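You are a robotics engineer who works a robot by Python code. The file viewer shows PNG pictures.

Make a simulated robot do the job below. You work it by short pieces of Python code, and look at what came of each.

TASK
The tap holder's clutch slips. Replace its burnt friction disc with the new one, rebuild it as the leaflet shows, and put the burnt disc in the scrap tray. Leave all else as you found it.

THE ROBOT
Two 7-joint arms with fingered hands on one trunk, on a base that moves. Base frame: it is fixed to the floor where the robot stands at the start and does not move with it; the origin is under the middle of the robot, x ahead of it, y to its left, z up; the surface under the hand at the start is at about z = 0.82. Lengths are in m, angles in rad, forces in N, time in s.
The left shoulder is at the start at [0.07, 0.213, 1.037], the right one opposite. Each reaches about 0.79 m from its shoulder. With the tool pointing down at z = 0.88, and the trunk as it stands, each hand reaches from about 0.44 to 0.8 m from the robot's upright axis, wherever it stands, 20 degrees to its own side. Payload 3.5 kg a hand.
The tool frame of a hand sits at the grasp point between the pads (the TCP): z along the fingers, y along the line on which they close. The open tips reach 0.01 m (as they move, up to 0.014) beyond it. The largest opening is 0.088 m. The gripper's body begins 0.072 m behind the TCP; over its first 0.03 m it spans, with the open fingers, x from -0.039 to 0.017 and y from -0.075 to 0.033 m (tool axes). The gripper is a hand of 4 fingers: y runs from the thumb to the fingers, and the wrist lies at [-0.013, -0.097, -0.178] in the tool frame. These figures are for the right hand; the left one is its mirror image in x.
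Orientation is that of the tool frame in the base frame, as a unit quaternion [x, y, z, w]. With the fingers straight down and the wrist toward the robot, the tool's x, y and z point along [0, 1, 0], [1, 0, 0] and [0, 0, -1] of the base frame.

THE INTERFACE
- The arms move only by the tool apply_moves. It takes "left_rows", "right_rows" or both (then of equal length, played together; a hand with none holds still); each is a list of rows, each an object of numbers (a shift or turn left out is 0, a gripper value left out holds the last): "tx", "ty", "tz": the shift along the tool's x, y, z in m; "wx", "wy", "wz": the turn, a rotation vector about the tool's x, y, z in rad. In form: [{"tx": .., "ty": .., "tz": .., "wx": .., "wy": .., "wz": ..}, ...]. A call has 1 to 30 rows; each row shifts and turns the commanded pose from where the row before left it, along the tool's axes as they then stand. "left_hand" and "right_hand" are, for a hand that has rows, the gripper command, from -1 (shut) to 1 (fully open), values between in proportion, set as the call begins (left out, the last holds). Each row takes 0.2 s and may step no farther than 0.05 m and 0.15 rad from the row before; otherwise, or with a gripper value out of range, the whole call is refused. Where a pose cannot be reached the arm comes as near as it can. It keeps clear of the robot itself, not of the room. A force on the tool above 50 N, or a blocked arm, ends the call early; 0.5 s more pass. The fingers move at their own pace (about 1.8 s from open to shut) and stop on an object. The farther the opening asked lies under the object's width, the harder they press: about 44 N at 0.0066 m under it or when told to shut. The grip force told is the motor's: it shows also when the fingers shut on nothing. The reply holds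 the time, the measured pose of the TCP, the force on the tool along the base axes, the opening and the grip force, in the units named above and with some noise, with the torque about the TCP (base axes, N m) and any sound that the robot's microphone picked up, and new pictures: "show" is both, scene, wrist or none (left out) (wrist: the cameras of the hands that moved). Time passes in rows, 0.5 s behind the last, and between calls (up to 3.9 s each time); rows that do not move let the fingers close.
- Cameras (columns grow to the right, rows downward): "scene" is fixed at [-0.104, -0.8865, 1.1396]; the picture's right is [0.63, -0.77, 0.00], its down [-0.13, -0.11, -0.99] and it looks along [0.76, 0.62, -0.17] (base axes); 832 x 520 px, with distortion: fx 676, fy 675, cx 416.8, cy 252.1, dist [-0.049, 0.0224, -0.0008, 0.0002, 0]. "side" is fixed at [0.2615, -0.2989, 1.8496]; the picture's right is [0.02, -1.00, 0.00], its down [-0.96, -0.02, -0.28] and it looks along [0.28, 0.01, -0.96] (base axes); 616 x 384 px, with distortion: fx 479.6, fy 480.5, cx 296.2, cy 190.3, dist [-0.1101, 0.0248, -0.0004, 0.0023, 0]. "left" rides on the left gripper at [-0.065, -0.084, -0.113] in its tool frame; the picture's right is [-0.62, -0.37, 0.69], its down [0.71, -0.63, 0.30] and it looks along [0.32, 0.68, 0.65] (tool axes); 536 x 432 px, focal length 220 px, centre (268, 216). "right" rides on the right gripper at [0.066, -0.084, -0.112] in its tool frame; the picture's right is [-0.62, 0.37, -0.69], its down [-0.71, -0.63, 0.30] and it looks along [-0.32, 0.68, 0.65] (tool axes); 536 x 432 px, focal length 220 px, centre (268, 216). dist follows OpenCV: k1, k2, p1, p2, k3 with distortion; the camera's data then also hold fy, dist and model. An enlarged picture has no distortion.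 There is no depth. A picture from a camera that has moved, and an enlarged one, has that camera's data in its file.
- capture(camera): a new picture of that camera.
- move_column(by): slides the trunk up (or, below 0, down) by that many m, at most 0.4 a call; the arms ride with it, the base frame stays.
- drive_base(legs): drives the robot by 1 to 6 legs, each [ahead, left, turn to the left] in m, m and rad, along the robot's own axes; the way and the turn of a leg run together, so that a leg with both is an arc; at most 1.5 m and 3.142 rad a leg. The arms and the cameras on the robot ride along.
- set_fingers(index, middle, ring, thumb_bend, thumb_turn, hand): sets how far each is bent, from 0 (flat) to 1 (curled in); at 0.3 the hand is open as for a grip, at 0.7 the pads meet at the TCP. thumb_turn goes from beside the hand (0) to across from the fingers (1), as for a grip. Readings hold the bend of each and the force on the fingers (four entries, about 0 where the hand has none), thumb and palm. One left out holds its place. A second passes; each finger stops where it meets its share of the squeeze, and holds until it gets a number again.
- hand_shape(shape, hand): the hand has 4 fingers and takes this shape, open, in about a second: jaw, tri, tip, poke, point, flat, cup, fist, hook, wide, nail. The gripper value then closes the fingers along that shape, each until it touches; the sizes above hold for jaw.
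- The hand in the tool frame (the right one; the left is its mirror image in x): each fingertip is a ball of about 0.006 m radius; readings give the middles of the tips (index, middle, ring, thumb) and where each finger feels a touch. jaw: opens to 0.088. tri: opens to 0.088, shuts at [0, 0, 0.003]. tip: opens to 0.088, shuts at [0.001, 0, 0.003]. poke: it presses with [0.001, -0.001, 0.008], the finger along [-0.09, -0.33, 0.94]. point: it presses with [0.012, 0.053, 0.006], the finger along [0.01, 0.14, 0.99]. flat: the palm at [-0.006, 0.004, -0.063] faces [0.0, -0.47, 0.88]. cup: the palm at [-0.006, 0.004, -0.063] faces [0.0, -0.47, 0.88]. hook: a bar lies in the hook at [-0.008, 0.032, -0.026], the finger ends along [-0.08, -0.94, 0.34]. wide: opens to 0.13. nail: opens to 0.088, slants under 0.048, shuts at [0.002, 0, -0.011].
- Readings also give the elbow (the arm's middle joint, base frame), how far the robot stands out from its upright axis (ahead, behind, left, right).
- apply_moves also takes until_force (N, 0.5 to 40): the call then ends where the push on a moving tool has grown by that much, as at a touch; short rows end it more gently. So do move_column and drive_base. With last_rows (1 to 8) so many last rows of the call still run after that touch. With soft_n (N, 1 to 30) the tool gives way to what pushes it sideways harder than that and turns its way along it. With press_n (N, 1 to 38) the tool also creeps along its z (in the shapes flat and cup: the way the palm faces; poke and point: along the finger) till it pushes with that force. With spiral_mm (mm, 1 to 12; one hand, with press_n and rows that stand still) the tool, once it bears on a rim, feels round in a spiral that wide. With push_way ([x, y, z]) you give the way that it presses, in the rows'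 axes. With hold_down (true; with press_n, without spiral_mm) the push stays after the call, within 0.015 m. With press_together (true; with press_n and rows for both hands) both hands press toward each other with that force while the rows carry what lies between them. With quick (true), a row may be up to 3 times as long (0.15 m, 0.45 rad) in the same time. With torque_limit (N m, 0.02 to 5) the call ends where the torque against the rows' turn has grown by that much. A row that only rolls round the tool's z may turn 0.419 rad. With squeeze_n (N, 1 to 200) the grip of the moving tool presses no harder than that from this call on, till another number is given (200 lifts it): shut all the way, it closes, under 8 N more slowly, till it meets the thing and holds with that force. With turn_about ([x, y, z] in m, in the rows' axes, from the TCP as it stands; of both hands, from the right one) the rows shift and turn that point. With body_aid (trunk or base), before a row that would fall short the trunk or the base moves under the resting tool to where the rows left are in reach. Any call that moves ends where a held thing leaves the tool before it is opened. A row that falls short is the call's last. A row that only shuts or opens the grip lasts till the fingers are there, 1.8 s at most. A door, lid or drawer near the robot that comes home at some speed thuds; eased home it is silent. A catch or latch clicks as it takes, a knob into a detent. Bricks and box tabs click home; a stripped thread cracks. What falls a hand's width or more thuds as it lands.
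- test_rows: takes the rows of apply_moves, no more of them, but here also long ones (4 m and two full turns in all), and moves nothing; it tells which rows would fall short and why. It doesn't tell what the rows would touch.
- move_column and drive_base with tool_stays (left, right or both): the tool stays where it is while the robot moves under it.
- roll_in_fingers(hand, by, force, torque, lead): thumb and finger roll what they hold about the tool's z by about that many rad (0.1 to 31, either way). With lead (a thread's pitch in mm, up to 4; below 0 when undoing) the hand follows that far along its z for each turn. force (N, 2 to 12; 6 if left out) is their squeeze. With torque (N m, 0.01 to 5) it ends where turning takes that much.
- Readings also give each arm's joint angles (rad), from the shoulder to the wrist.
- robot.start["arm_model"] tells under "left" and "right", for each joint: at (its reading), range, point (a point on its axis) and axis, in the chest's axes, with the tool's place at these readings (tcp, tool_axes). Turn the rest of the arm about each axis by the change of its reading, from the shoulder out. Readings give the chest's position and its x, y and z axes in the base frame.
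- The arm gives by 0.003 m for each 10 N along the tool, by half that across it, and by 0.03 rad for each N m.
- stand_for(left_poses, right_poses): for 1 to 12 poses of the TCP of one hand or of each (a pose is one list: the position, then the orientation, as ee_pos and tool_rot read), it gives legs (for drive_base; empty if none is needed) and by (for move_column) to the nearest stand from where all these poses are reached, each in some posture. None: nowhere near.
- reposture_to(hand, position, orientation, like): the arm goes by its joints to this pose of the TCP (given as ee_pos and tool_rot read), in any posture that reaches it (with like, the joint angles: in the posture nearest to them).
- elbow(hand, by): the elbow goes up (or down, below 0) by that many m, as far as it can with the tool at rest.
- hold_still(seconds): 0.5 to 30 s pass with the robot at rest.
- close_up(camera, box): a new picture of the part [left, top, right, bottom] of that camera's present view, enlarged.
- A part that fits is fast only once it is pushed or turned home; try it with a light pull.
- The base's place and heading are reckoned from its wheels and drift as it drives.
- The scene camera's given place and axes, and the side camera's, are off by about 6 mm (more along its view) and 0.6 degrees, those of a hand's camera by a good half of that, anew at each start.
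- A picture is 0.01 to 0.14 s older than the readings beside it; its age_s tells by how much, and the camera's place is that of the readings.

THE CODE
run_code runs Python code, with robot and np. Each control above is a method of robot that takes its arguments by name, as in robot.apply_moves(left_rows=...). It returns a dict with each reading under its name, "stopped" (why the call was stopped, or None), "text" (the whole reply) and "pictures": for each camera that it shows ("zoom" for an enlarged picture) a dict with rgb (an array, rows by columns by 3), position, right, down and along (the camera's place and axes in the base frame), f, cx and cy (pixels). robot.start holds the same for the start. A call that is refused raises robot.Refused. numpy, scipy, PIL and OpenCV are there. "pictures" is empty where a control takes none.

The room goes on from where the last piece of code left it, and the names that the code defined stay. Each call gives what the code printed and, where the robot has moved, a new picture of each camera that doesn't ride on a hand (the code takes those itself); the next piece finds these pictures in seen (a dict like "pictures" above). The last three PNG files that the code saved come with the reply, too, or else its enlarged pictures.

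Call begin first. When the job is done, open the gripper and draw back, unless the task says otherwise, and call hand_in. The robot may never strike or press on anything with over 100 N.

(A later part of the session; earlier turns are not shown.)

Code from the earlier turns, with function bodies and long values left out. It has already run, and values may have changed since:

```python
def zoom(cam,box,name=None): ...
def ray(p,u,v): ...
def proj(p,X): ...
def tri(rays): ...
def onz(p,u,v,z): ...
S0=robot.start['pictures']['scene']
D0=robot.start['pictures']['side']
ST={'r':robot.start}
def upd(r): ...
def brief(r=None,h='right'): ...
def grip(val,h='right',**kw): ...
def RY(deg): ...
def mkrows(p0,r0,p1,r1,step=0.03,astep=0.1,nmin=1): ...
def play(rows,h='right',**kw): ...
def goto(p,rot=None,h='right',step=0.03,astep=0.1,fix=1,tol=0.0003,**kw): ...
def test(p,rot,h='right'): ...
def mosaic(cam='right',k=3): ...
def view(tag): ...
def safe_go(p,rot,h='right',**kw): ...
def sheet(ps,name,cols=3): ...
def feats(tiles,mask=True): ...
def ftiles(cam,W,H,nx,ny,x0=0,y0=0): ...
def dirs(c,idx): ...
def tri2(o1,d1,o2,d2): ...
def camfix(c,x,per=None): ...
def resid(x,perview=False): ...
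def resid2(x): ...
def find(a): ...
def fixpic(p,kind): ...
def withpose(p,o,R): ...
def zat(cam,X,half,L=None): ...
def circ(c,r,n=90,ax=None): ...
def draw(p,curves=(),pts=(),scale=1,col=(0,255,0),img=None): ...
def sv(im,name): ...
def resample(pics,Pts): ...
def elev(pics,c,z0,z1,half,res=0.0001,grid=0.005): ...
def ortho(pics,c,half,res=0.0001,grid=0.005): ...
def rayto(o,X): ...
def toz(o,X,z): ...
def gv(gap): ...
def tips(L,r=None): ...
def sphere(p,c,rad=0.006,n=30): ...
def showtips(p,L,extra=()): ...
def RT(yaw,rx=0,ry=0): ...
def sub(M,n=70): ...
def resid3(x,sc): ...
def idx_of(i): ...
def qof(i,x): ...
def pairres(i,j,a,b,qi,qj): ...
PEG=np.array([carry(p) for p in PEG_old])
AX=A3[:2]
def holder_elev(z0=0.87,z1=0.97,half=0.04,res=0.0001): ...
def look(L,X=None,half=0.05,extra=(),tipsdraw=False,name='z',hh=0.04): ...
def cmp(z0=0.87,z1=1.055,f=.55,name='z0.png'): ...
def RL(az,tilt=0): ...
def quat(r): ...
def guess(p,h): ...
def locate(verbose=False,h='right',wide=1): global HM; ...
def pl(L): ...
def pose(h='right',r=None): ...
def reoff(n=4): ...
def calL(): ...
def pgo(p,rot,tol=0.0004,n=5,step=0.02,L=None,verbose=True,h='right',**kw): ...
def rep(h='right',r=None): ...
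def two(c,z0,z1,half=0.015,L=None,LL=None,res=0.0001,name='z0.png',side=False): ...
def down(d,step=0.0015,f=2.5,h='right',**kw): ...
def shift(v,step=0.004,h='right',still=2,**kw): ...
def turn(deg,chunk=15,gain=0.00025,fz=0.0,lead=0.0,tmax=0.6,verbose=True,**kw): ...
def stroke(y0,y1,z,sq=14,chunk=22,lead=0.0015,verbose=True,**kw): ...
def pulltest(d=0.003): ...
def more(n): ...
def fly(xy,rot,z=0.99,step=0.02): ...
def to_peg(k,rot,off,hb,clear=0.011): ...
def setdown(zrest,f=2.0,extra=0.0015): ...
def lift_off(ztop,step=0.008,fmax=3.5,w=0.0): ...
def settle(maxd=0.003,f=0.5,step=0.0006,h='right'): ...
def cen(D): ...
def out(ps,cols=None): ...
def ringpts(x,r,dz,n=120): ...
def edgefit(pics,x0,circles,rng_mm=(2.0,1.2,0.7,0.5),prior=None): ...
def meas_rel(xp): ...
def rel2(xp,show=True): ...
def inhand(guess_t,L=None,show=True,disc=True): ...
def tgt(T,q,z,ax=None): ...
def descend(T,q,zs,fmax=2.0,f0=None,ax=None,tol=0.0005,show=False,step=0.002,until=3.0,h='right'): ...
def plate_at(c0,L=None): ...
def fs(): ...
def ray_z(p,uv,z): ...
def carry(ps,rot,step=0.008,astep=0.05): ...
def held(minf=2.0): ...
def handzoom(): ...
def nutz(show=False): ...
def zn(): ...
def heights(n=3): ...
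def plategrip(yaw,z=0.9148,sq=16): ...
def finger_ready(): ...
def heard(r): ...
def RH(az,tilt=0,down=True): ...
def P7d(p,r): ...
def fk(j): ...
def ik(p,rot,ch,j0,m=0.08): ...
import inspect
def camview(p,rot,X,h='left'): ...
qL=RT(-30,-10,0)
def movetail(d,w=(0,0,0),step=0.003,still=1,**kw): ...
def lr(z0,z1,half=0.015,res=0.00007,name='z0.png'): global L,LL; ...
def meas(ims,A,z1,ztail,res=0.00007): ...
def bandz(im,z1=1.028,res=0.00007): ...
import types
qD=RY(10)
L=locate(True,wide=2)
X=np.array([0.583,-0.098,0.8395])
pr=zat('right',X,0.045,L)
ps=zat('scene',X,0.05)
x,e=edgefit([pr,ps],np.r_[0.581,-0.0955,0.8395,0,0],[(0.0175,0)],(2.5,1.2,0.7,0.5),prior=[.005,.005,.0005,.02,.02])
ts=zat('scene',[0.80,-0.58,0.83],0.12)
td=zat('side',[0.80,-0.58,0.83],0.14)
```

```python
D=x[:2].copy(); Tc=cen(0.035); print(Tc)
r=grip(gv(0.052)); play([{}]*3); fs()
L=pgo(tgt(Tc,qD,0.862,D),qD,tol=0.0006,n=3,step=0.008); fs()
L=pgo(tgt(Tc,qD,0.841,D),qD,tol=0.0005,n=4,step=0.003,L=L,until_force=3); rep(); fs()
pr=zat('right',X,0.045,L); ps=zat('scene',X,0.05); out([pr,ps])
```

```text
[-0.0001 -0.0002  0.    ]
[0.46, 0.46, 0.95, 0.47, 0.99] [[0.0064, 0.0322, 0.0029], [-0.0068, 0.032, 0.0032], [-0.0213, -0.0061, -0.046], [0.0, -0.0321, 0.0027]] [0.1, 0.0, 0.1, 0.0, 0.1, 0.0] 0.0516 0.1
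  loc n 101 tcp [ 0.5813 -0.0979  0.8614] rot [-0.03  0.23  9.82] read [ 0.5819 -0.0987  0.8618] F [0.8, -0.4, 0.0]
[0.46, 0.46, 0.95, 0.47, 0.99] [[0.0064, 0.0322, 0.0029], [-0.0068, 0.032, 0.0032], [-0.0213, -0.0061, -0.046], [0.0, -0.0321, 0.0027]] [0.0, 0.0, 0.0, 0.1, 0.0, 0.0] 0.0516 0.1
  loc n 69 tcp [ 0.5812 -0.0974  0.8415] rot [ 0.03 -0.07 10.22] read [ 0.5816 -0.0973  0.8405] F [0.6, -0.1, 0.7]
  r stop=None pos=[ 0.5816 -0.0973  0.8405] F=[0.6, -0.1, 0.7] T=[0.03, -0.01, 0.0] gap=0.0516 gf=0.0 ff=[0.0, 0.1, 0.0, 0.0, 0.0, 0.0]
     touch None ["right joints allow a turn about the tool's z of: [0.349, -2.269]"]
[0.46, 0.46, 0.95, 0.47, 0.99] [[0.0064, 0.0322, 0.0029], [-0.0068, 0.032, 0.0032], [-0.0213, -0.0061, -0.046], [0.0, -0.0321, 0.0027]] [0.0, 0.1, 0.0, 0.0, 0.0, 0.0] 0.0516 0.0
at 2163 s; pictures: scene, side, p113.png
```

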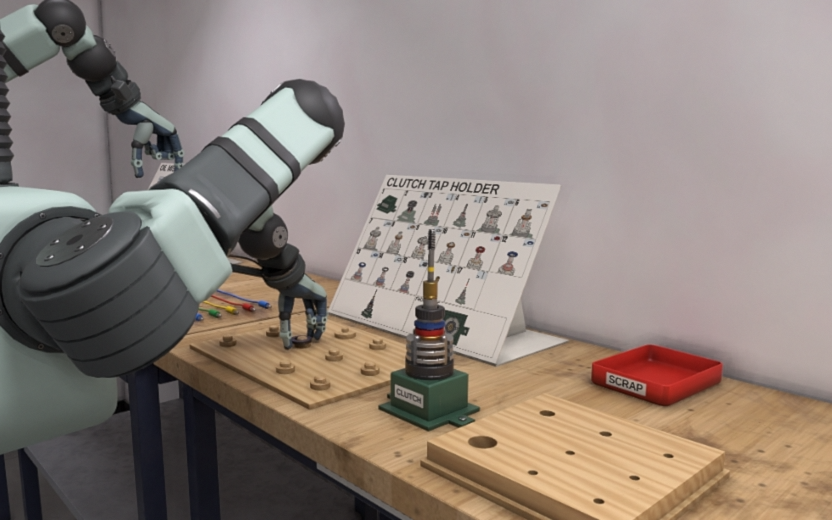

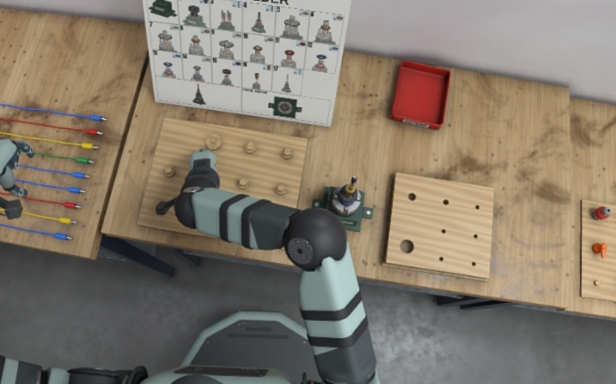

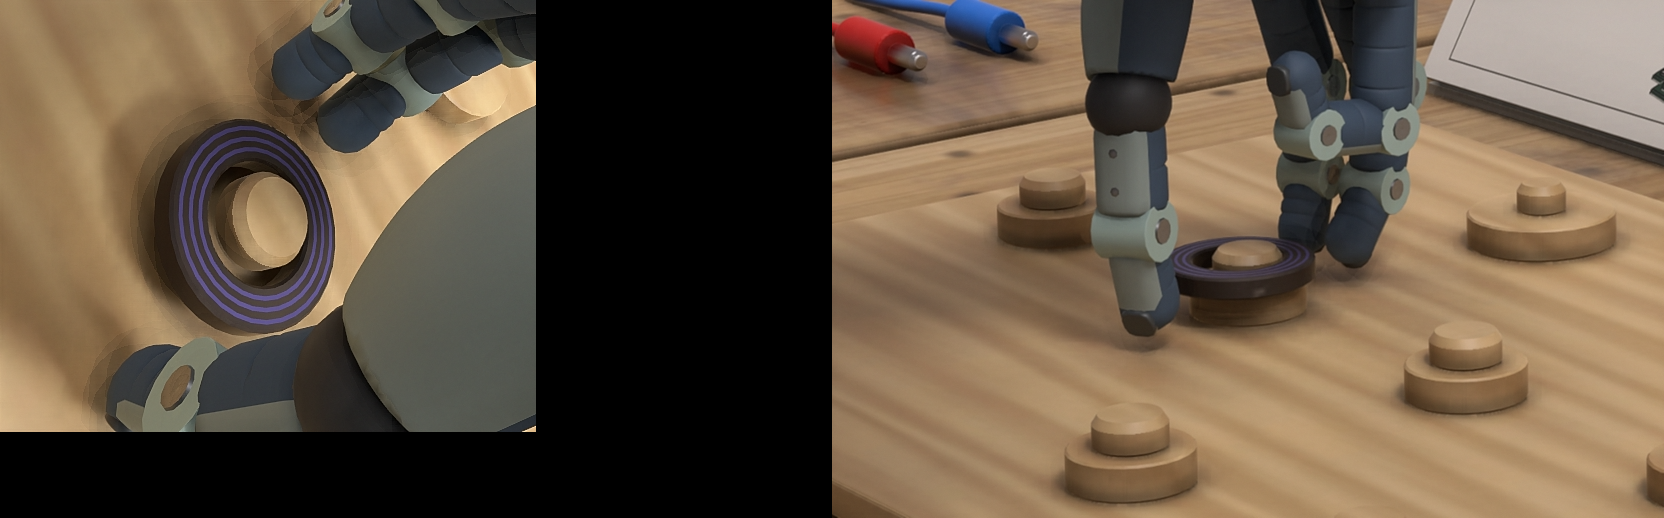

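```python
r=shift([0,0,-0.0008],step=0.001,still=1)
r=grip(-1,squeeze_n=5.5); r=play([{}]*8); fs(); held(); rep()
ok=lift_off(0.856,step=0.005); held(); fs()
L=locate(True)
pr=zat('right',X+[0,0,0.015],0.045,L); ps=zat('scene',X+[0,0,0.015],0.05); out([pr,ps])
```

```text
[0.58, 0.58, 1.0, 0.55, 1.0] [[0.0077, 0.0195, 0.0031], [-0.0068, 0.0191, 0.0024], [-0.0217, -0.0045, -0.0549], [-0.0003, -0.0229, 0.0022]] [2.7, 2.9, 0.0, 0.0, 5.5, 0.0] 0.0285 5.7
   at [ 0.5821 -0.0969  0.8404] ff [2.7, 2.9, 0.0, 0.0, 5.5, 0.0] touch [[7.5, 15.1, 2.6], [-4.8, 14.2, 2.8], None, [0.8, -18.4, 1.6]] []
  r stop=None pos=[ 0.5821 -0.0969  0.8404] F=[-0.04, 0.21, 0.08] T=[-0.01, 0.04, 0.0] gap=0.0285 gf=5.7 ff=[2.7, 2.9, 0.0, 0.0, 5.5, 0.0]
     touch [[0.0075, 0.0151, 0.0026], [-0.0048, 0.0142, 0.0028], None, [0.0008, -0.0184, 0.0016]] ["right joints allow a turn about the tool's z of: [0.349, -2.269]"]
  z 0.8449 [ 0.5818 -0.0978] [0.2, -0.44, -0.57] [3.0, 2.9, 0.0, 0.0, 5.5, 0.0] 0.0285
  z 0.8515 [ 0.582  -0.0962] [0.11, 0.18, -0.43] [2.8, 2.9, 0.0, 0.1, 5.7, 0.0] 0.0285
  z 0.8547 [ 0.5836 -0.0967] [-0.03, 0.67, -0.53] [2.9, 2.7, 0.0, 0.0, 5.6, 0.0] 0.0285
  z 0.8567 [ 0.581  -0.0975] [-0.06, -0.06, 0.08] [3.3, 2.3, 0.0, 0.1, 5.4, 0.1] 0.0278
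   at [ 0.581  -0.0975  0.8567] ff [3.3, 2.3, 0.0, 0.1, 5.4, 0.1] touch [[7.0, 14.8, 2.5], [-5.0, 14.0, 3.2], None, [2.0, -19.7, 3.0]] []
[0.58, 0.59, 1.0, 0.55, 1.0] [[0.0078, 0.0197, 0.004], [-0.0076, 0.0184, 0.0035], [-0.0217, -0.0045, -0.0549], [0.0008, -0.0225, 0.0018]] [3.3, 2.3, 0.0, 0.1, 5.4, 0.1] 0.0278 5.3
  loc n 96 tcp [ 0.5808 -0.0977  0.8564] rot [ 0.06 -0.05 10.27] read [ 0.581  -0.0975  0.8567] F [-0.06, -0.06, 0.08]
at 2172 s; pictures: scene, side, p114.png
```

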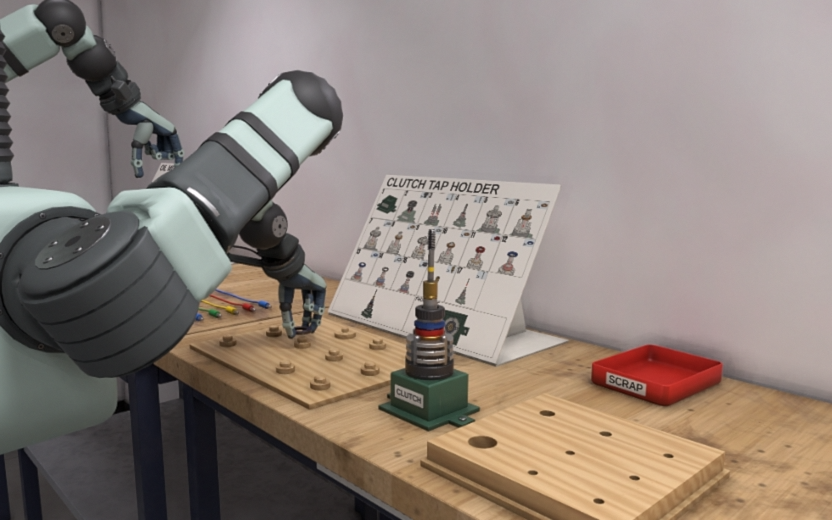

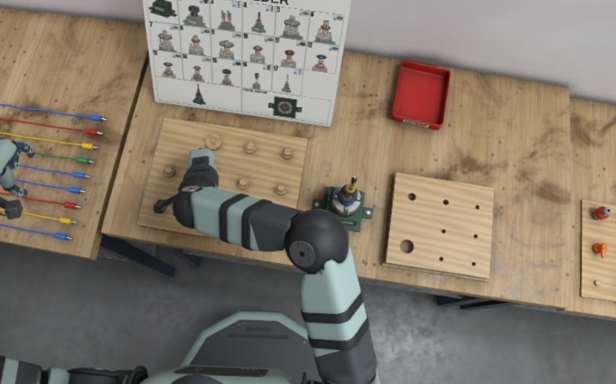

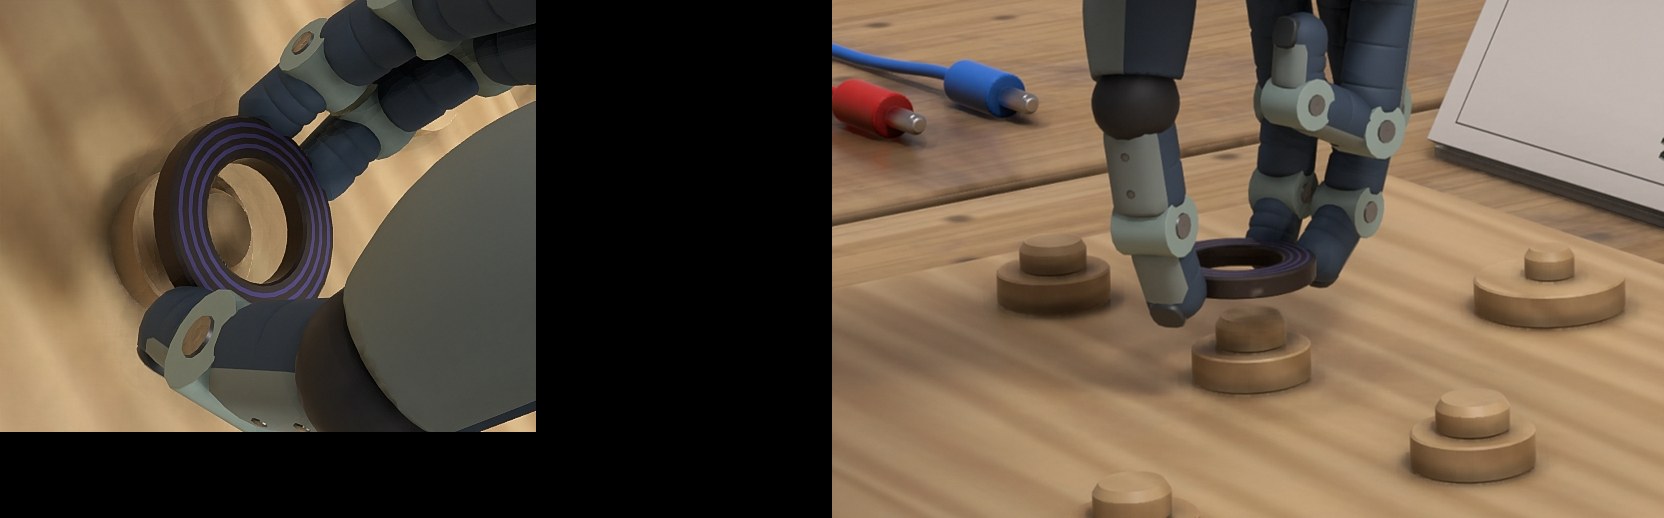

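```python
ok=carry([[0.60,-0.11,0.90]],qD,step=0.012)
ok=ok and carry([[0.635,-0.22,1.02]],RY(5),step=0.018)
ok=ok and carry([[0.64,-0.42,1.02],[0.68,-0.56,1.02]],RY(-8),step=0.02)
fs()
for rx in (0,-6,-10,-15):
    q=RT(-12,rx,0); print(rx,test([0.79,-0.587,0.90],q).split('\n')[0],'|',test([0.79,-0.587,0.83],q).split('\n')[0])
out([handzoom()])
```

```text
at [ 0.6015 -0.1098  0.8996] ff [3.1, 2.6, 0.0, 0.1, 5.5, 0.1] touch [[6.9, 15.3, 3.2], [-4.7, 14.7, 3.2], None, [2.0, -19.9, 2.8]] []
   at [ 0.6324 -0.2206  1.0211] ff [3.1, 2.6, 0.0, 0.1, 5.4, 0.1] touch [[6.1, 15.3, 4.7], [-4.9, 15.7, 2.8], None, [1.1, -19.2, 2.7]] []
   at [ 0.6428 -0.4195  1.0195] ff [3.5, 2.7, 0.0, 0.1, 5.9, 0.0] touch [[6.0, 14.6, 4.7], [-4.3, 15.5, 3.3], None, [1.0, -19.5, 1.9]] []
   at [ 0.679  -0.5603  1.0193] ff [3.5, 2.7, 0.0, 0.1, 6.0, 0.1] touch [[6.5, 14.9, 3.3], [-5.2, 14.6, 2.6], None, [1.5, -17.2, 3.4]] []
[0.58, 0.59, 1.0, 0.58, 1.0] [[0.0078, 0.0197, 0.004], [-0.0076, 0.0184, 0.0035], [-0.0217, -0.0045, -0.0549], [-0.0001, -0.0232, 0.0031]] [3.5, 2.7, 0.0, 0.1, 6.0, 0.1] 0.0254 6.2
0 every row is in reach | every row is in reach
-6 every row is in reach | every row is in reach
-10 every row is in reach | every row is in reach
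-15 every row is in reach | every row is in reach
at 2181 s; pictures: scene, side, p115.png
```

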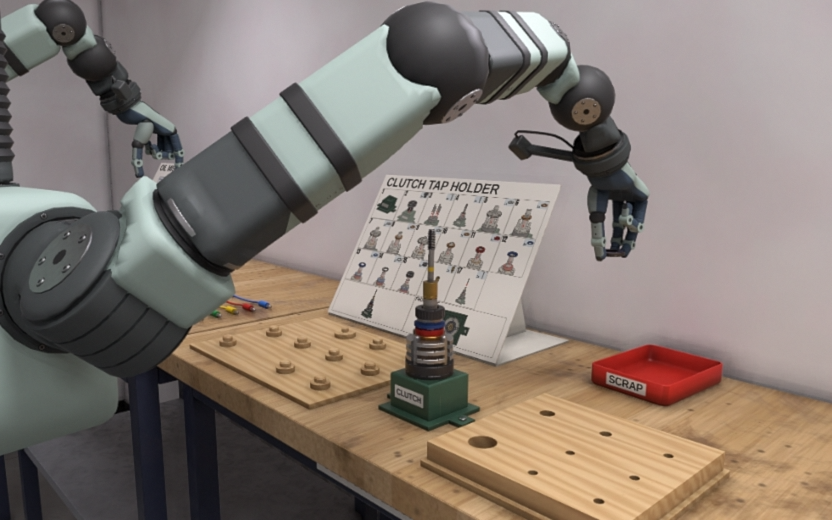

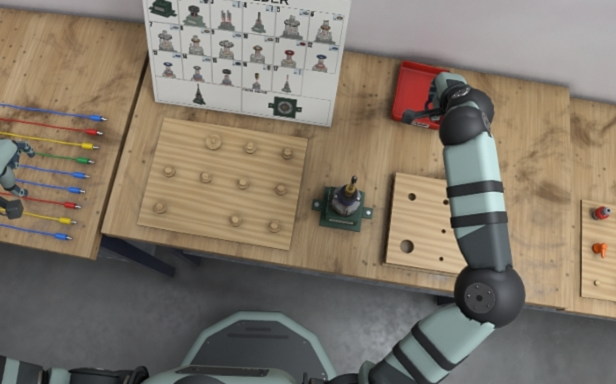

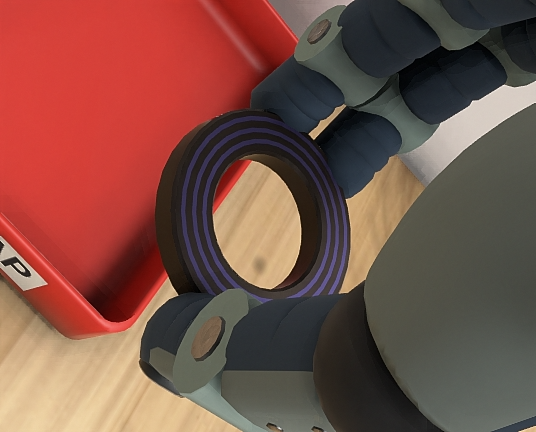

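```python
qS=RY(-12)
ok=carry([[0.74,-0.585,0.93]],qS,step=0.015); print(ST['r']['right_elbow'])
ok=ok and carry([[0.788,-0.587,0.88]],qS,step=0.012); print(ST['r']['right_elbow'],ST['r']['right_joint angles'])
if ok:
    r=safe_go([0.788,-0.587,0.842],qS,fix=0,step=0.006,until_force=3); held(); print(ST['r']['right_elbow'])
    r=down(0.018,step=0.001,f=2.0); rep(); print(ST['r']['right_elbow'])
a=robot.capture(camera='right')['pictures']['right']; out([a,zat('scene',[0.80,-0.58,0.85],0.12)])
```

```text
at [ 0.7417 -0.5846  0.9316] ff [3.5, 2.7, 0.1, 0.0, 5.9, 0.0] touch [[5.6, 15.8, 3.9], [-5.3, 14.8, 2.6], None, [1.4, -18.0, 2.9]] []
[0.3712, -0.5355, 1.1527]
   at [ 0.7891 -0.5851  0.8776] ff [3.6, 2.6, 0.1, 0.0, 5.8, 0.1] touch [[5.1, 14.9, 3.7], [-5.3, 15.1, 3.1], None, [0.7, -17.7, 3.2]] []
[0.4167, -0.4774, 1.0577] [1.744, 0.3, 0.368, 0.232, 0.443, -0.78, -0.599]
   at [ 0.7845 -0.5878  0.8426] ff [3.3, 2.2, 0.0, 0.0, 5.7, 0.1] touch [[6.7, 15.9, 4.2], [-6.1, 14.6, 3.5], None, [1.1, -18.3, 2.7]] []
[0.4096, -0.4972, 1.0652]
STOP: stopped in row 12 (right hand): the force on the tool changed by as much as was asked; the commanded pose now lies on the row's line, as far along as the tool got
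  r stop=stopped in row 12 (right hand): the force on the tool changed by as much as was asked; the commanded pose now lies on the row's line, as far along as the tool got pos=[ 0.7854 -0.59    0.8353] F=[-0.2, 0.2, 0.8] T=[-0.02, -0.02, 0.01] gap=0.0263 gf=5.1 ff=[3.4, 3.1, 0.0, 0.0, 5.6, 0.0]
     touch [[0.0081, 0.0155, 0.0036], [-0.0061, 0.0152, 0.0051], None, [0.0011, -0.0175, 0.0024]] ["right joints allow a turn about the tool's z of: [0.349, -0.175]", "stopped in row 12 (right hand): the force on the tool changed by as much as was asked; the commanded pose now lies on the row's line, as far along as the tool got"]
[0.4106, -0.4926, 1.0559]
at 2190 s; pictures: scene, side, p116.png
```

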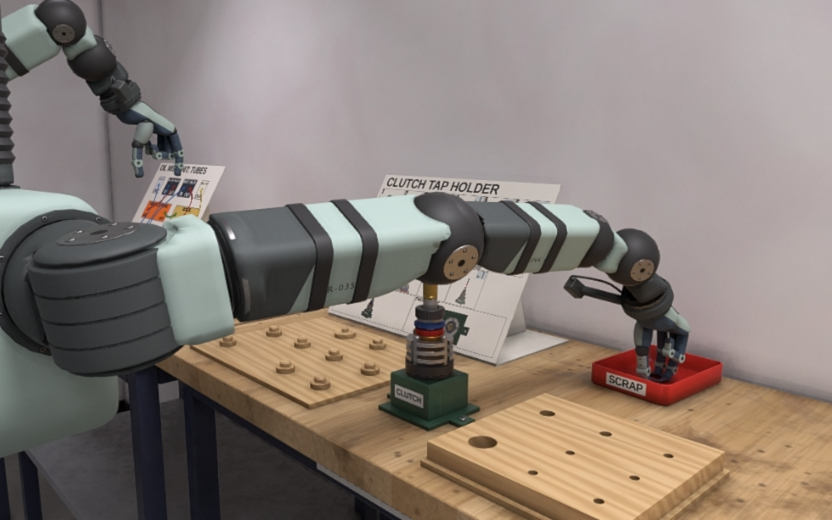

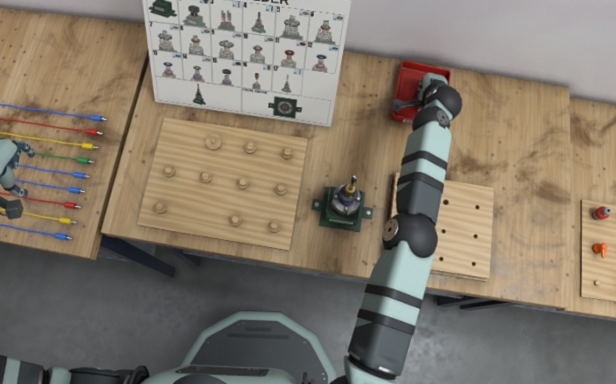

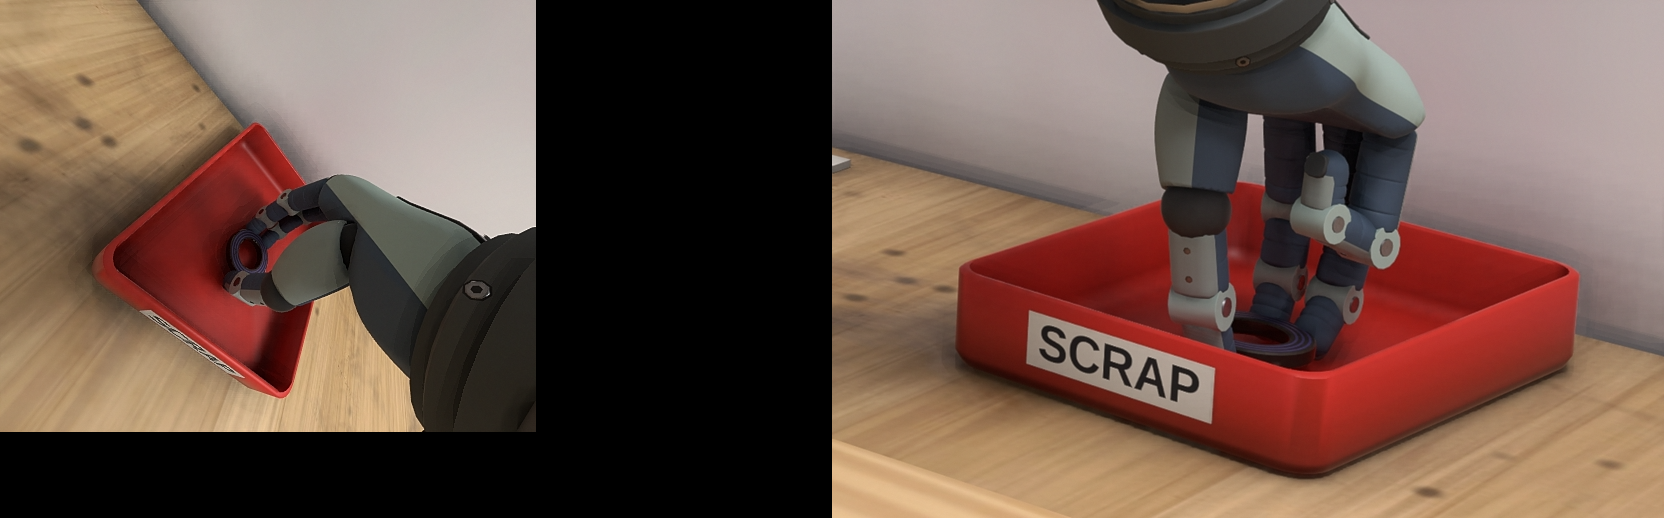

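```python
settle(maxd=0.004,f=0.6,step=0.001)
r=grip(gv(0.046)); print(heard(r)); r=play([{}]*4); print(heard(r)); fs()
p,q=pose()
r=safe_go([p[0]-0.004,p[1],0.875],q,fix=0,step=0.006,until_force=4); rep()
r=safe_go([0.73,-0.60,0.94],q,fix=0,step=0.015); rep(); print(ST['r']['right_elbow'])
r=safe_go([0.60,-0.66,1.06],RY(0),fix=0,step=0.025); rep(); print(ST['r']['right_elbow'])
out([zat('side',[0.80,-0.58,0.83],0.14),zat('scene',[0.80,-0.58,0.83],0.12)])
```

```text
settled after 1 steps, F [0.32, -0.05, 1.16] z 0.8337
[]
STOP: stopped in row 2 (right hand): the held thing left the tool; the commanded pose is now the measured one
[]
[0.49, 0.5, 0.95, 0.5, 1.0] [[0.0073, 0.0288, 0.0029], [-0.0078, 0.0287, 0.003], [-0.0209, -0.0057, -0.0467], [0.0001, -0.0292, 0.0018]] [0.0, 0.1, 0.0, 0.0, 0.0, 0.0] 0.0451 0.0
  r stop=None pos=[ 0.7805 -0.5899  0.8734] F=[-0.3, 0.2, -1.0] T=[0.0, -0.03, 0.01] gap=0.0451 gf=0.0 ff=[0.0, 0.0, 0.0, 0.0, 0.0, 0.1]
     touch None ["right joints allow a turn about the tool's z of: [0.524, -0.175]"]
  r stop=None pos=[ 0.7301 -0.5984  0.9411] F=[-0.5, 0.0, 0.1] T=[-0.01, 0.03, -0.02] gap=0.0451 gf=0.0 ff=[0.0, 0.1, 0.1, 0.0, 0.1, 0.0]
     touch None ["right joints allow a turn about the tool's z of: [1.047, -0.698]"]
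[0.3529, -0.5372, 1.1719]
  r stop=None pos=[ 0.6004 -0.6607  1.0585] F=[0.4, -0.3, -0.2] T=[0.0, 0.0, 0.01] gap=0.0451 gf=0.0 ff=[0.1, 0.0, 0.0, 0.1, 0.0, 0.0]
     touch None ["right joints allow a turn about the tool's z of: [1.571, -0.873]"]
[0.2313, -0.5905, 1.237]
at 2201 s; pictures: scene, side, p117.png
```

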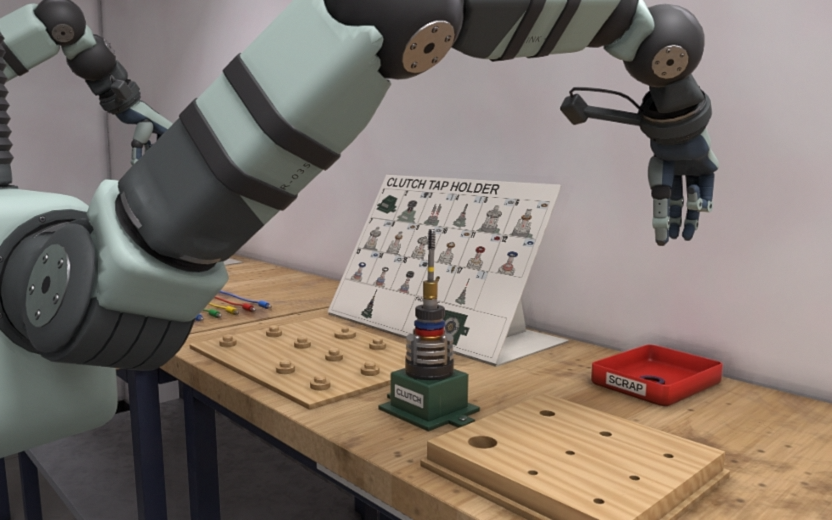

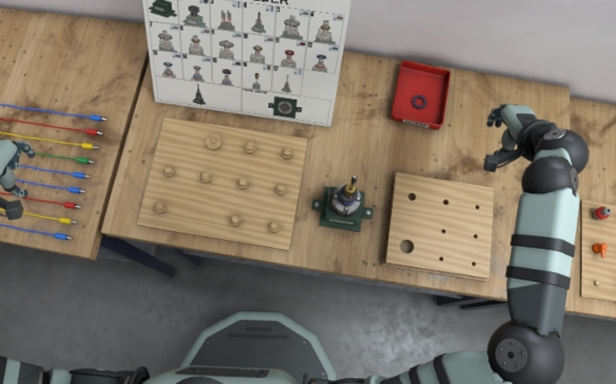

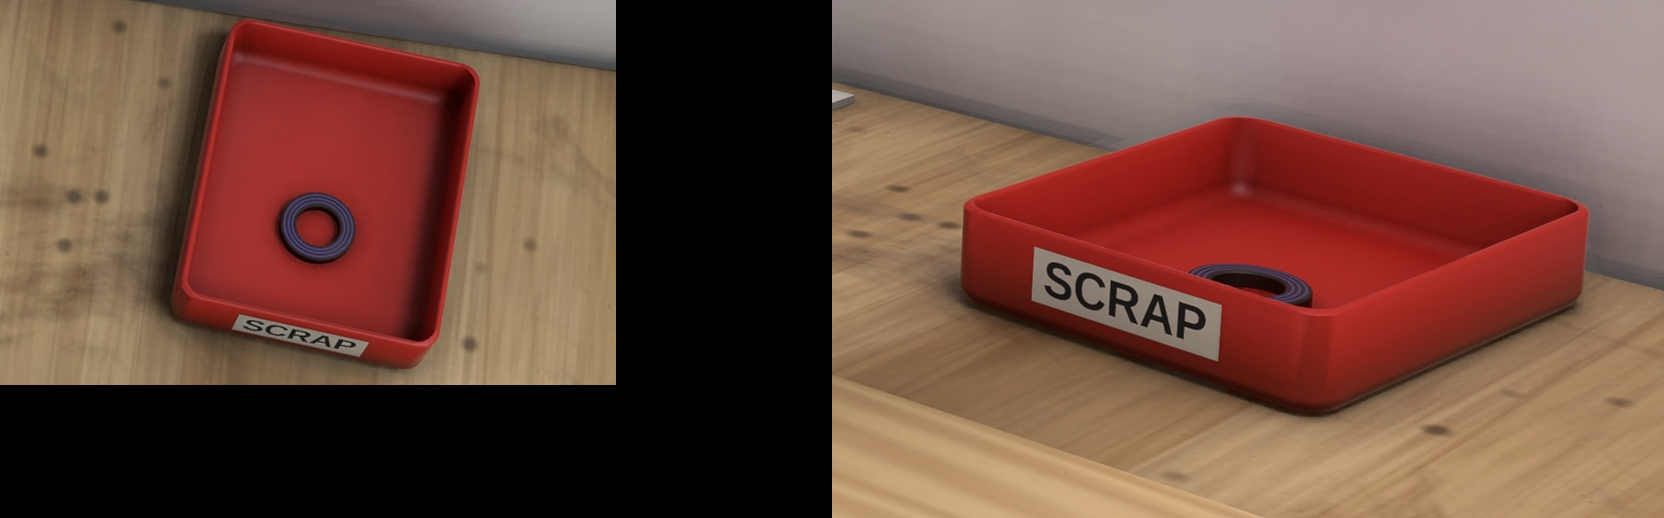

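```python
play([{}],squeeze_n=200)
upd(robot.hand_shape(shape='jaw',hand='right')); upd(robot.hand_shape(shape='jaw',hand='left'))
grip(1); grip(1,'left')
r=safe_go([0.52,-0.68,1.10],RY(0),fix=0,step=0.025); rep(); rep('left')
r=upd(robot.hold_still(seconds=3)); print(heard(r))
s=robot.capture(camera='scene')['pictures']['scene']; d=robot.capture(camera='side')['pictures']['side']
out([S0,s,D0,d],2)
cmp(0.82+0.05,1.055,f=0.5); heights()
sheet([zat('scene',[*AX,0.90],0.07),zat('side',[*AX,0.90],0.07),zoom('scene',[325,170,565,320]),zoom('side',[140,0,360,135])],'z1.png',2)
```

```text
r stop=None pos=[ 0.5197 -0.6812  1.0994] F=[-1.4, 1.1, 0.4] T=[-0.02, 0.01, 0.01] gap=0.0869 gf=0.1 ff=[0.1, 0.1, 0.0, 0.1, 0.0, 0.0]
     touch None ["right joints allow a turn about the tool's z of: [2.443, -1.222]"]
  l stop=None pos=[0.4996 0.1569 1.0997] F=[-0.5, 0.0, -0.5] T=[0.02, -0.03, 0.02] gap=0.0817 gf=0.0 ff=[0.0, 0.0, 0.0, 0.0, 0.1, 0.0]
     touch None ["right joints allow a turn about the tool's z of: [2.443, -1.222]"]
[]
higher than at first by mm: {'nuttop': np.float64(0.017), 'nutback': np.float64(0.01), 'washer': np.float64(-0.028), 'blue': np.float64(-0.006), 'redbot': np.float64(-0.034), 'p9': np.float64(-0.189), 'p5': np.float64(0.014), 'hub': np.float64(-0.002)}
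at 2215 s; pictures: scene, side, p118.png, z0.png, z1.png
```

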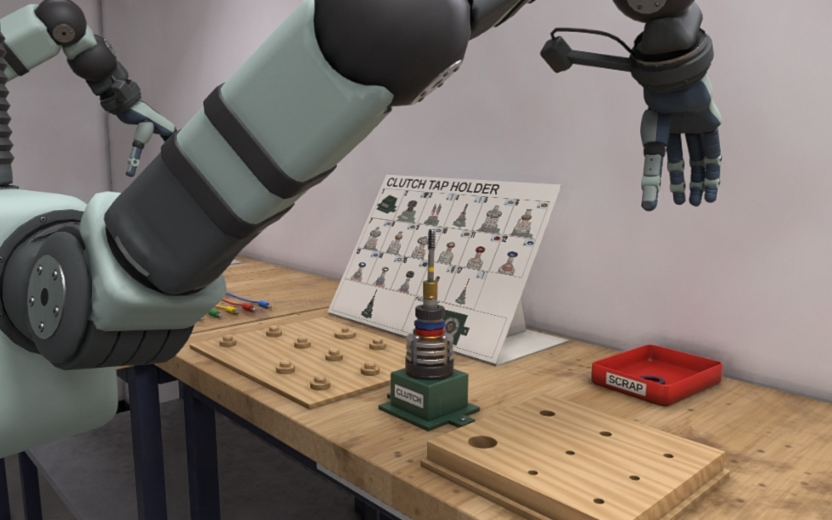

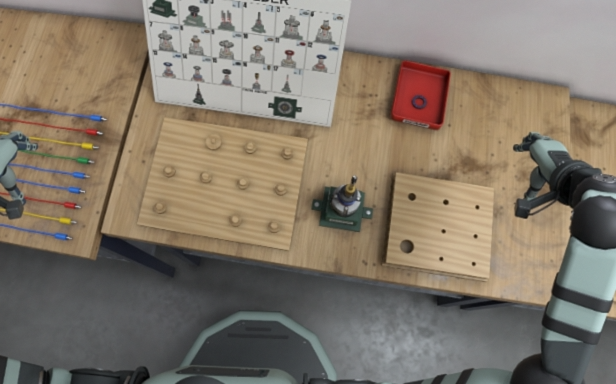

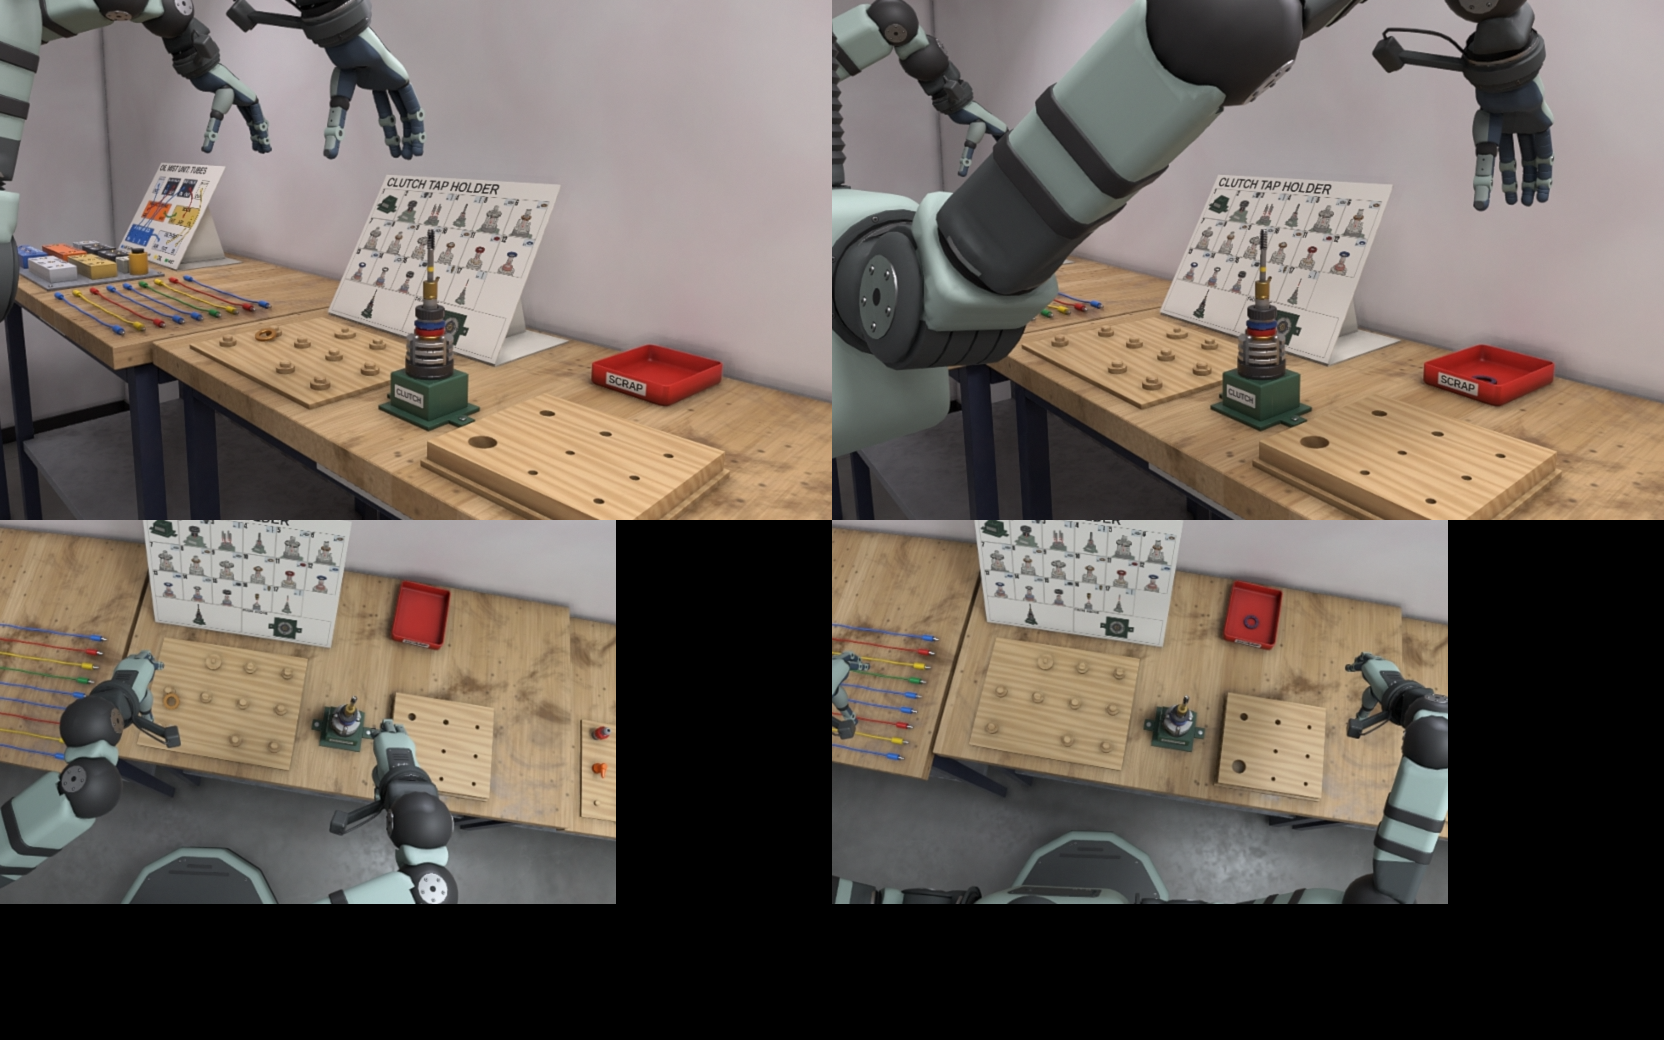

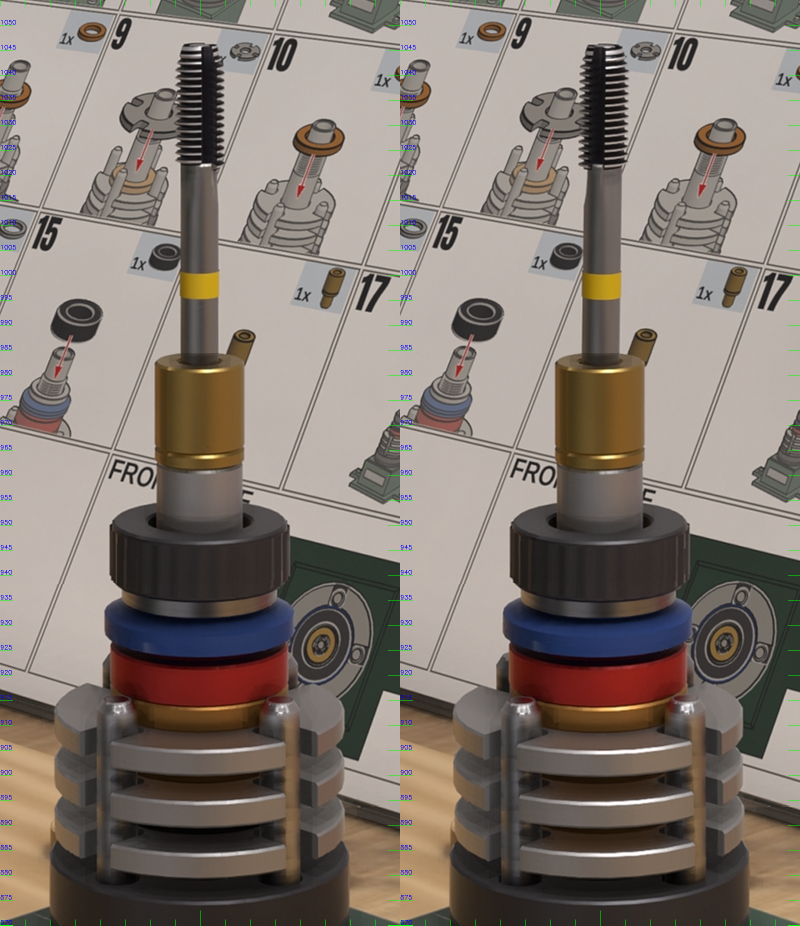

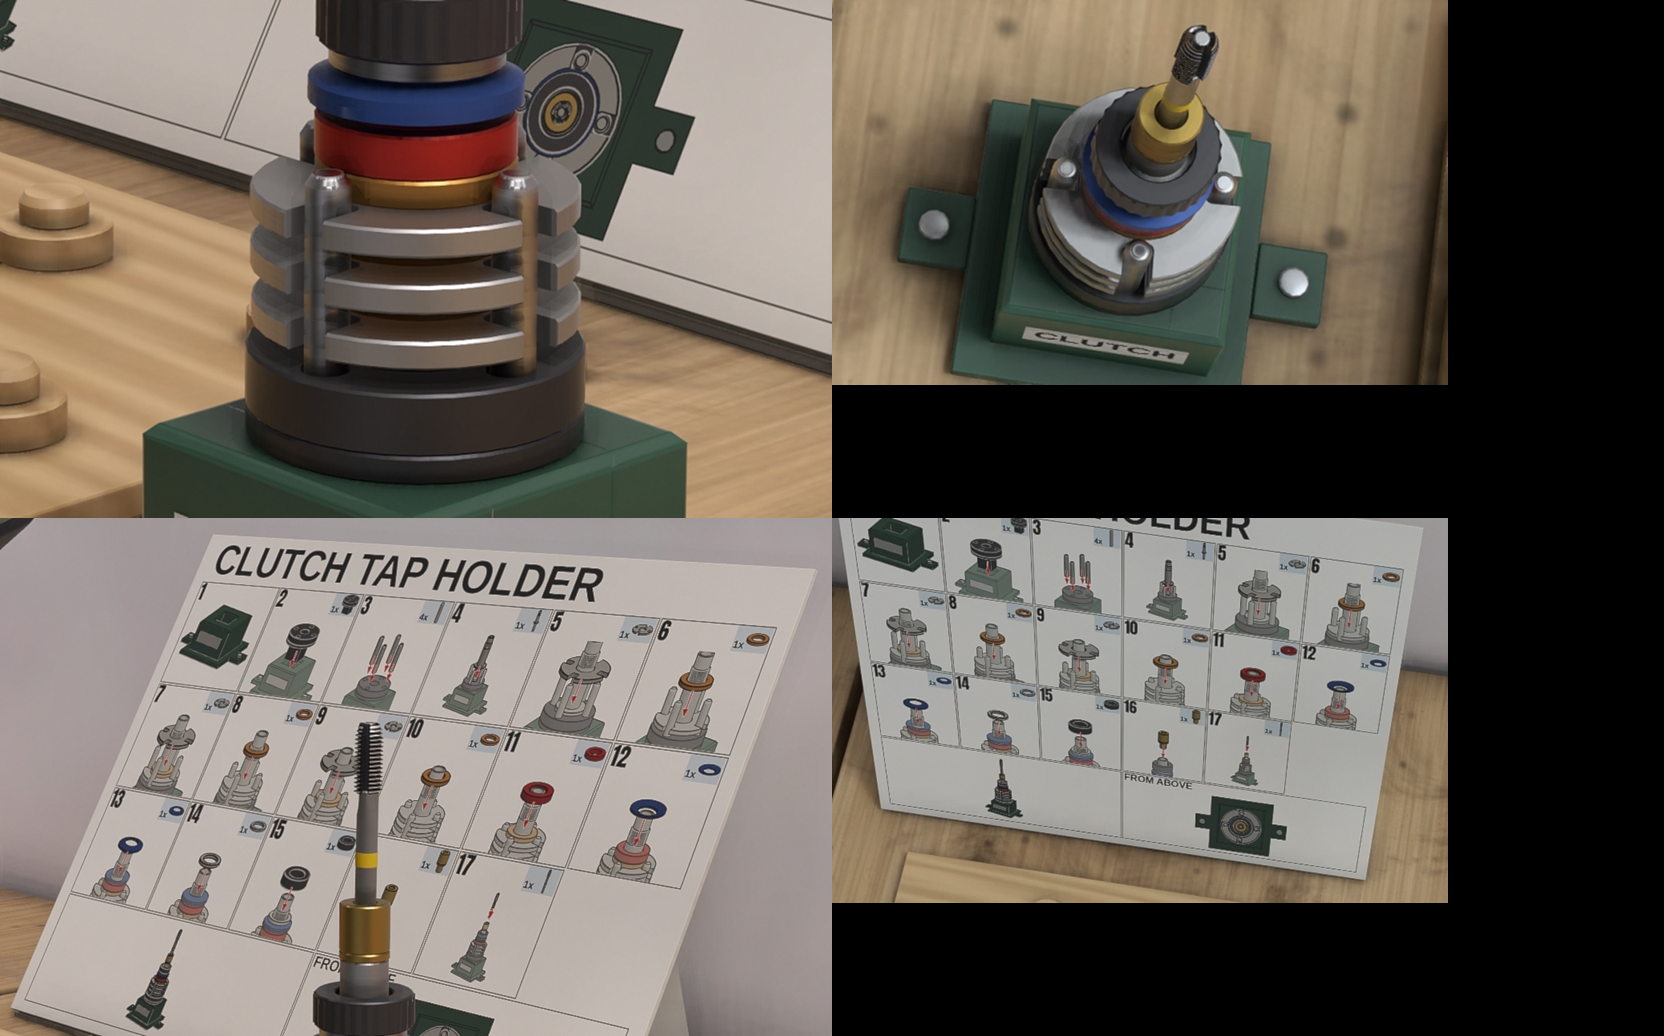

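Request:
hand_in()

```text
Handed in.
```

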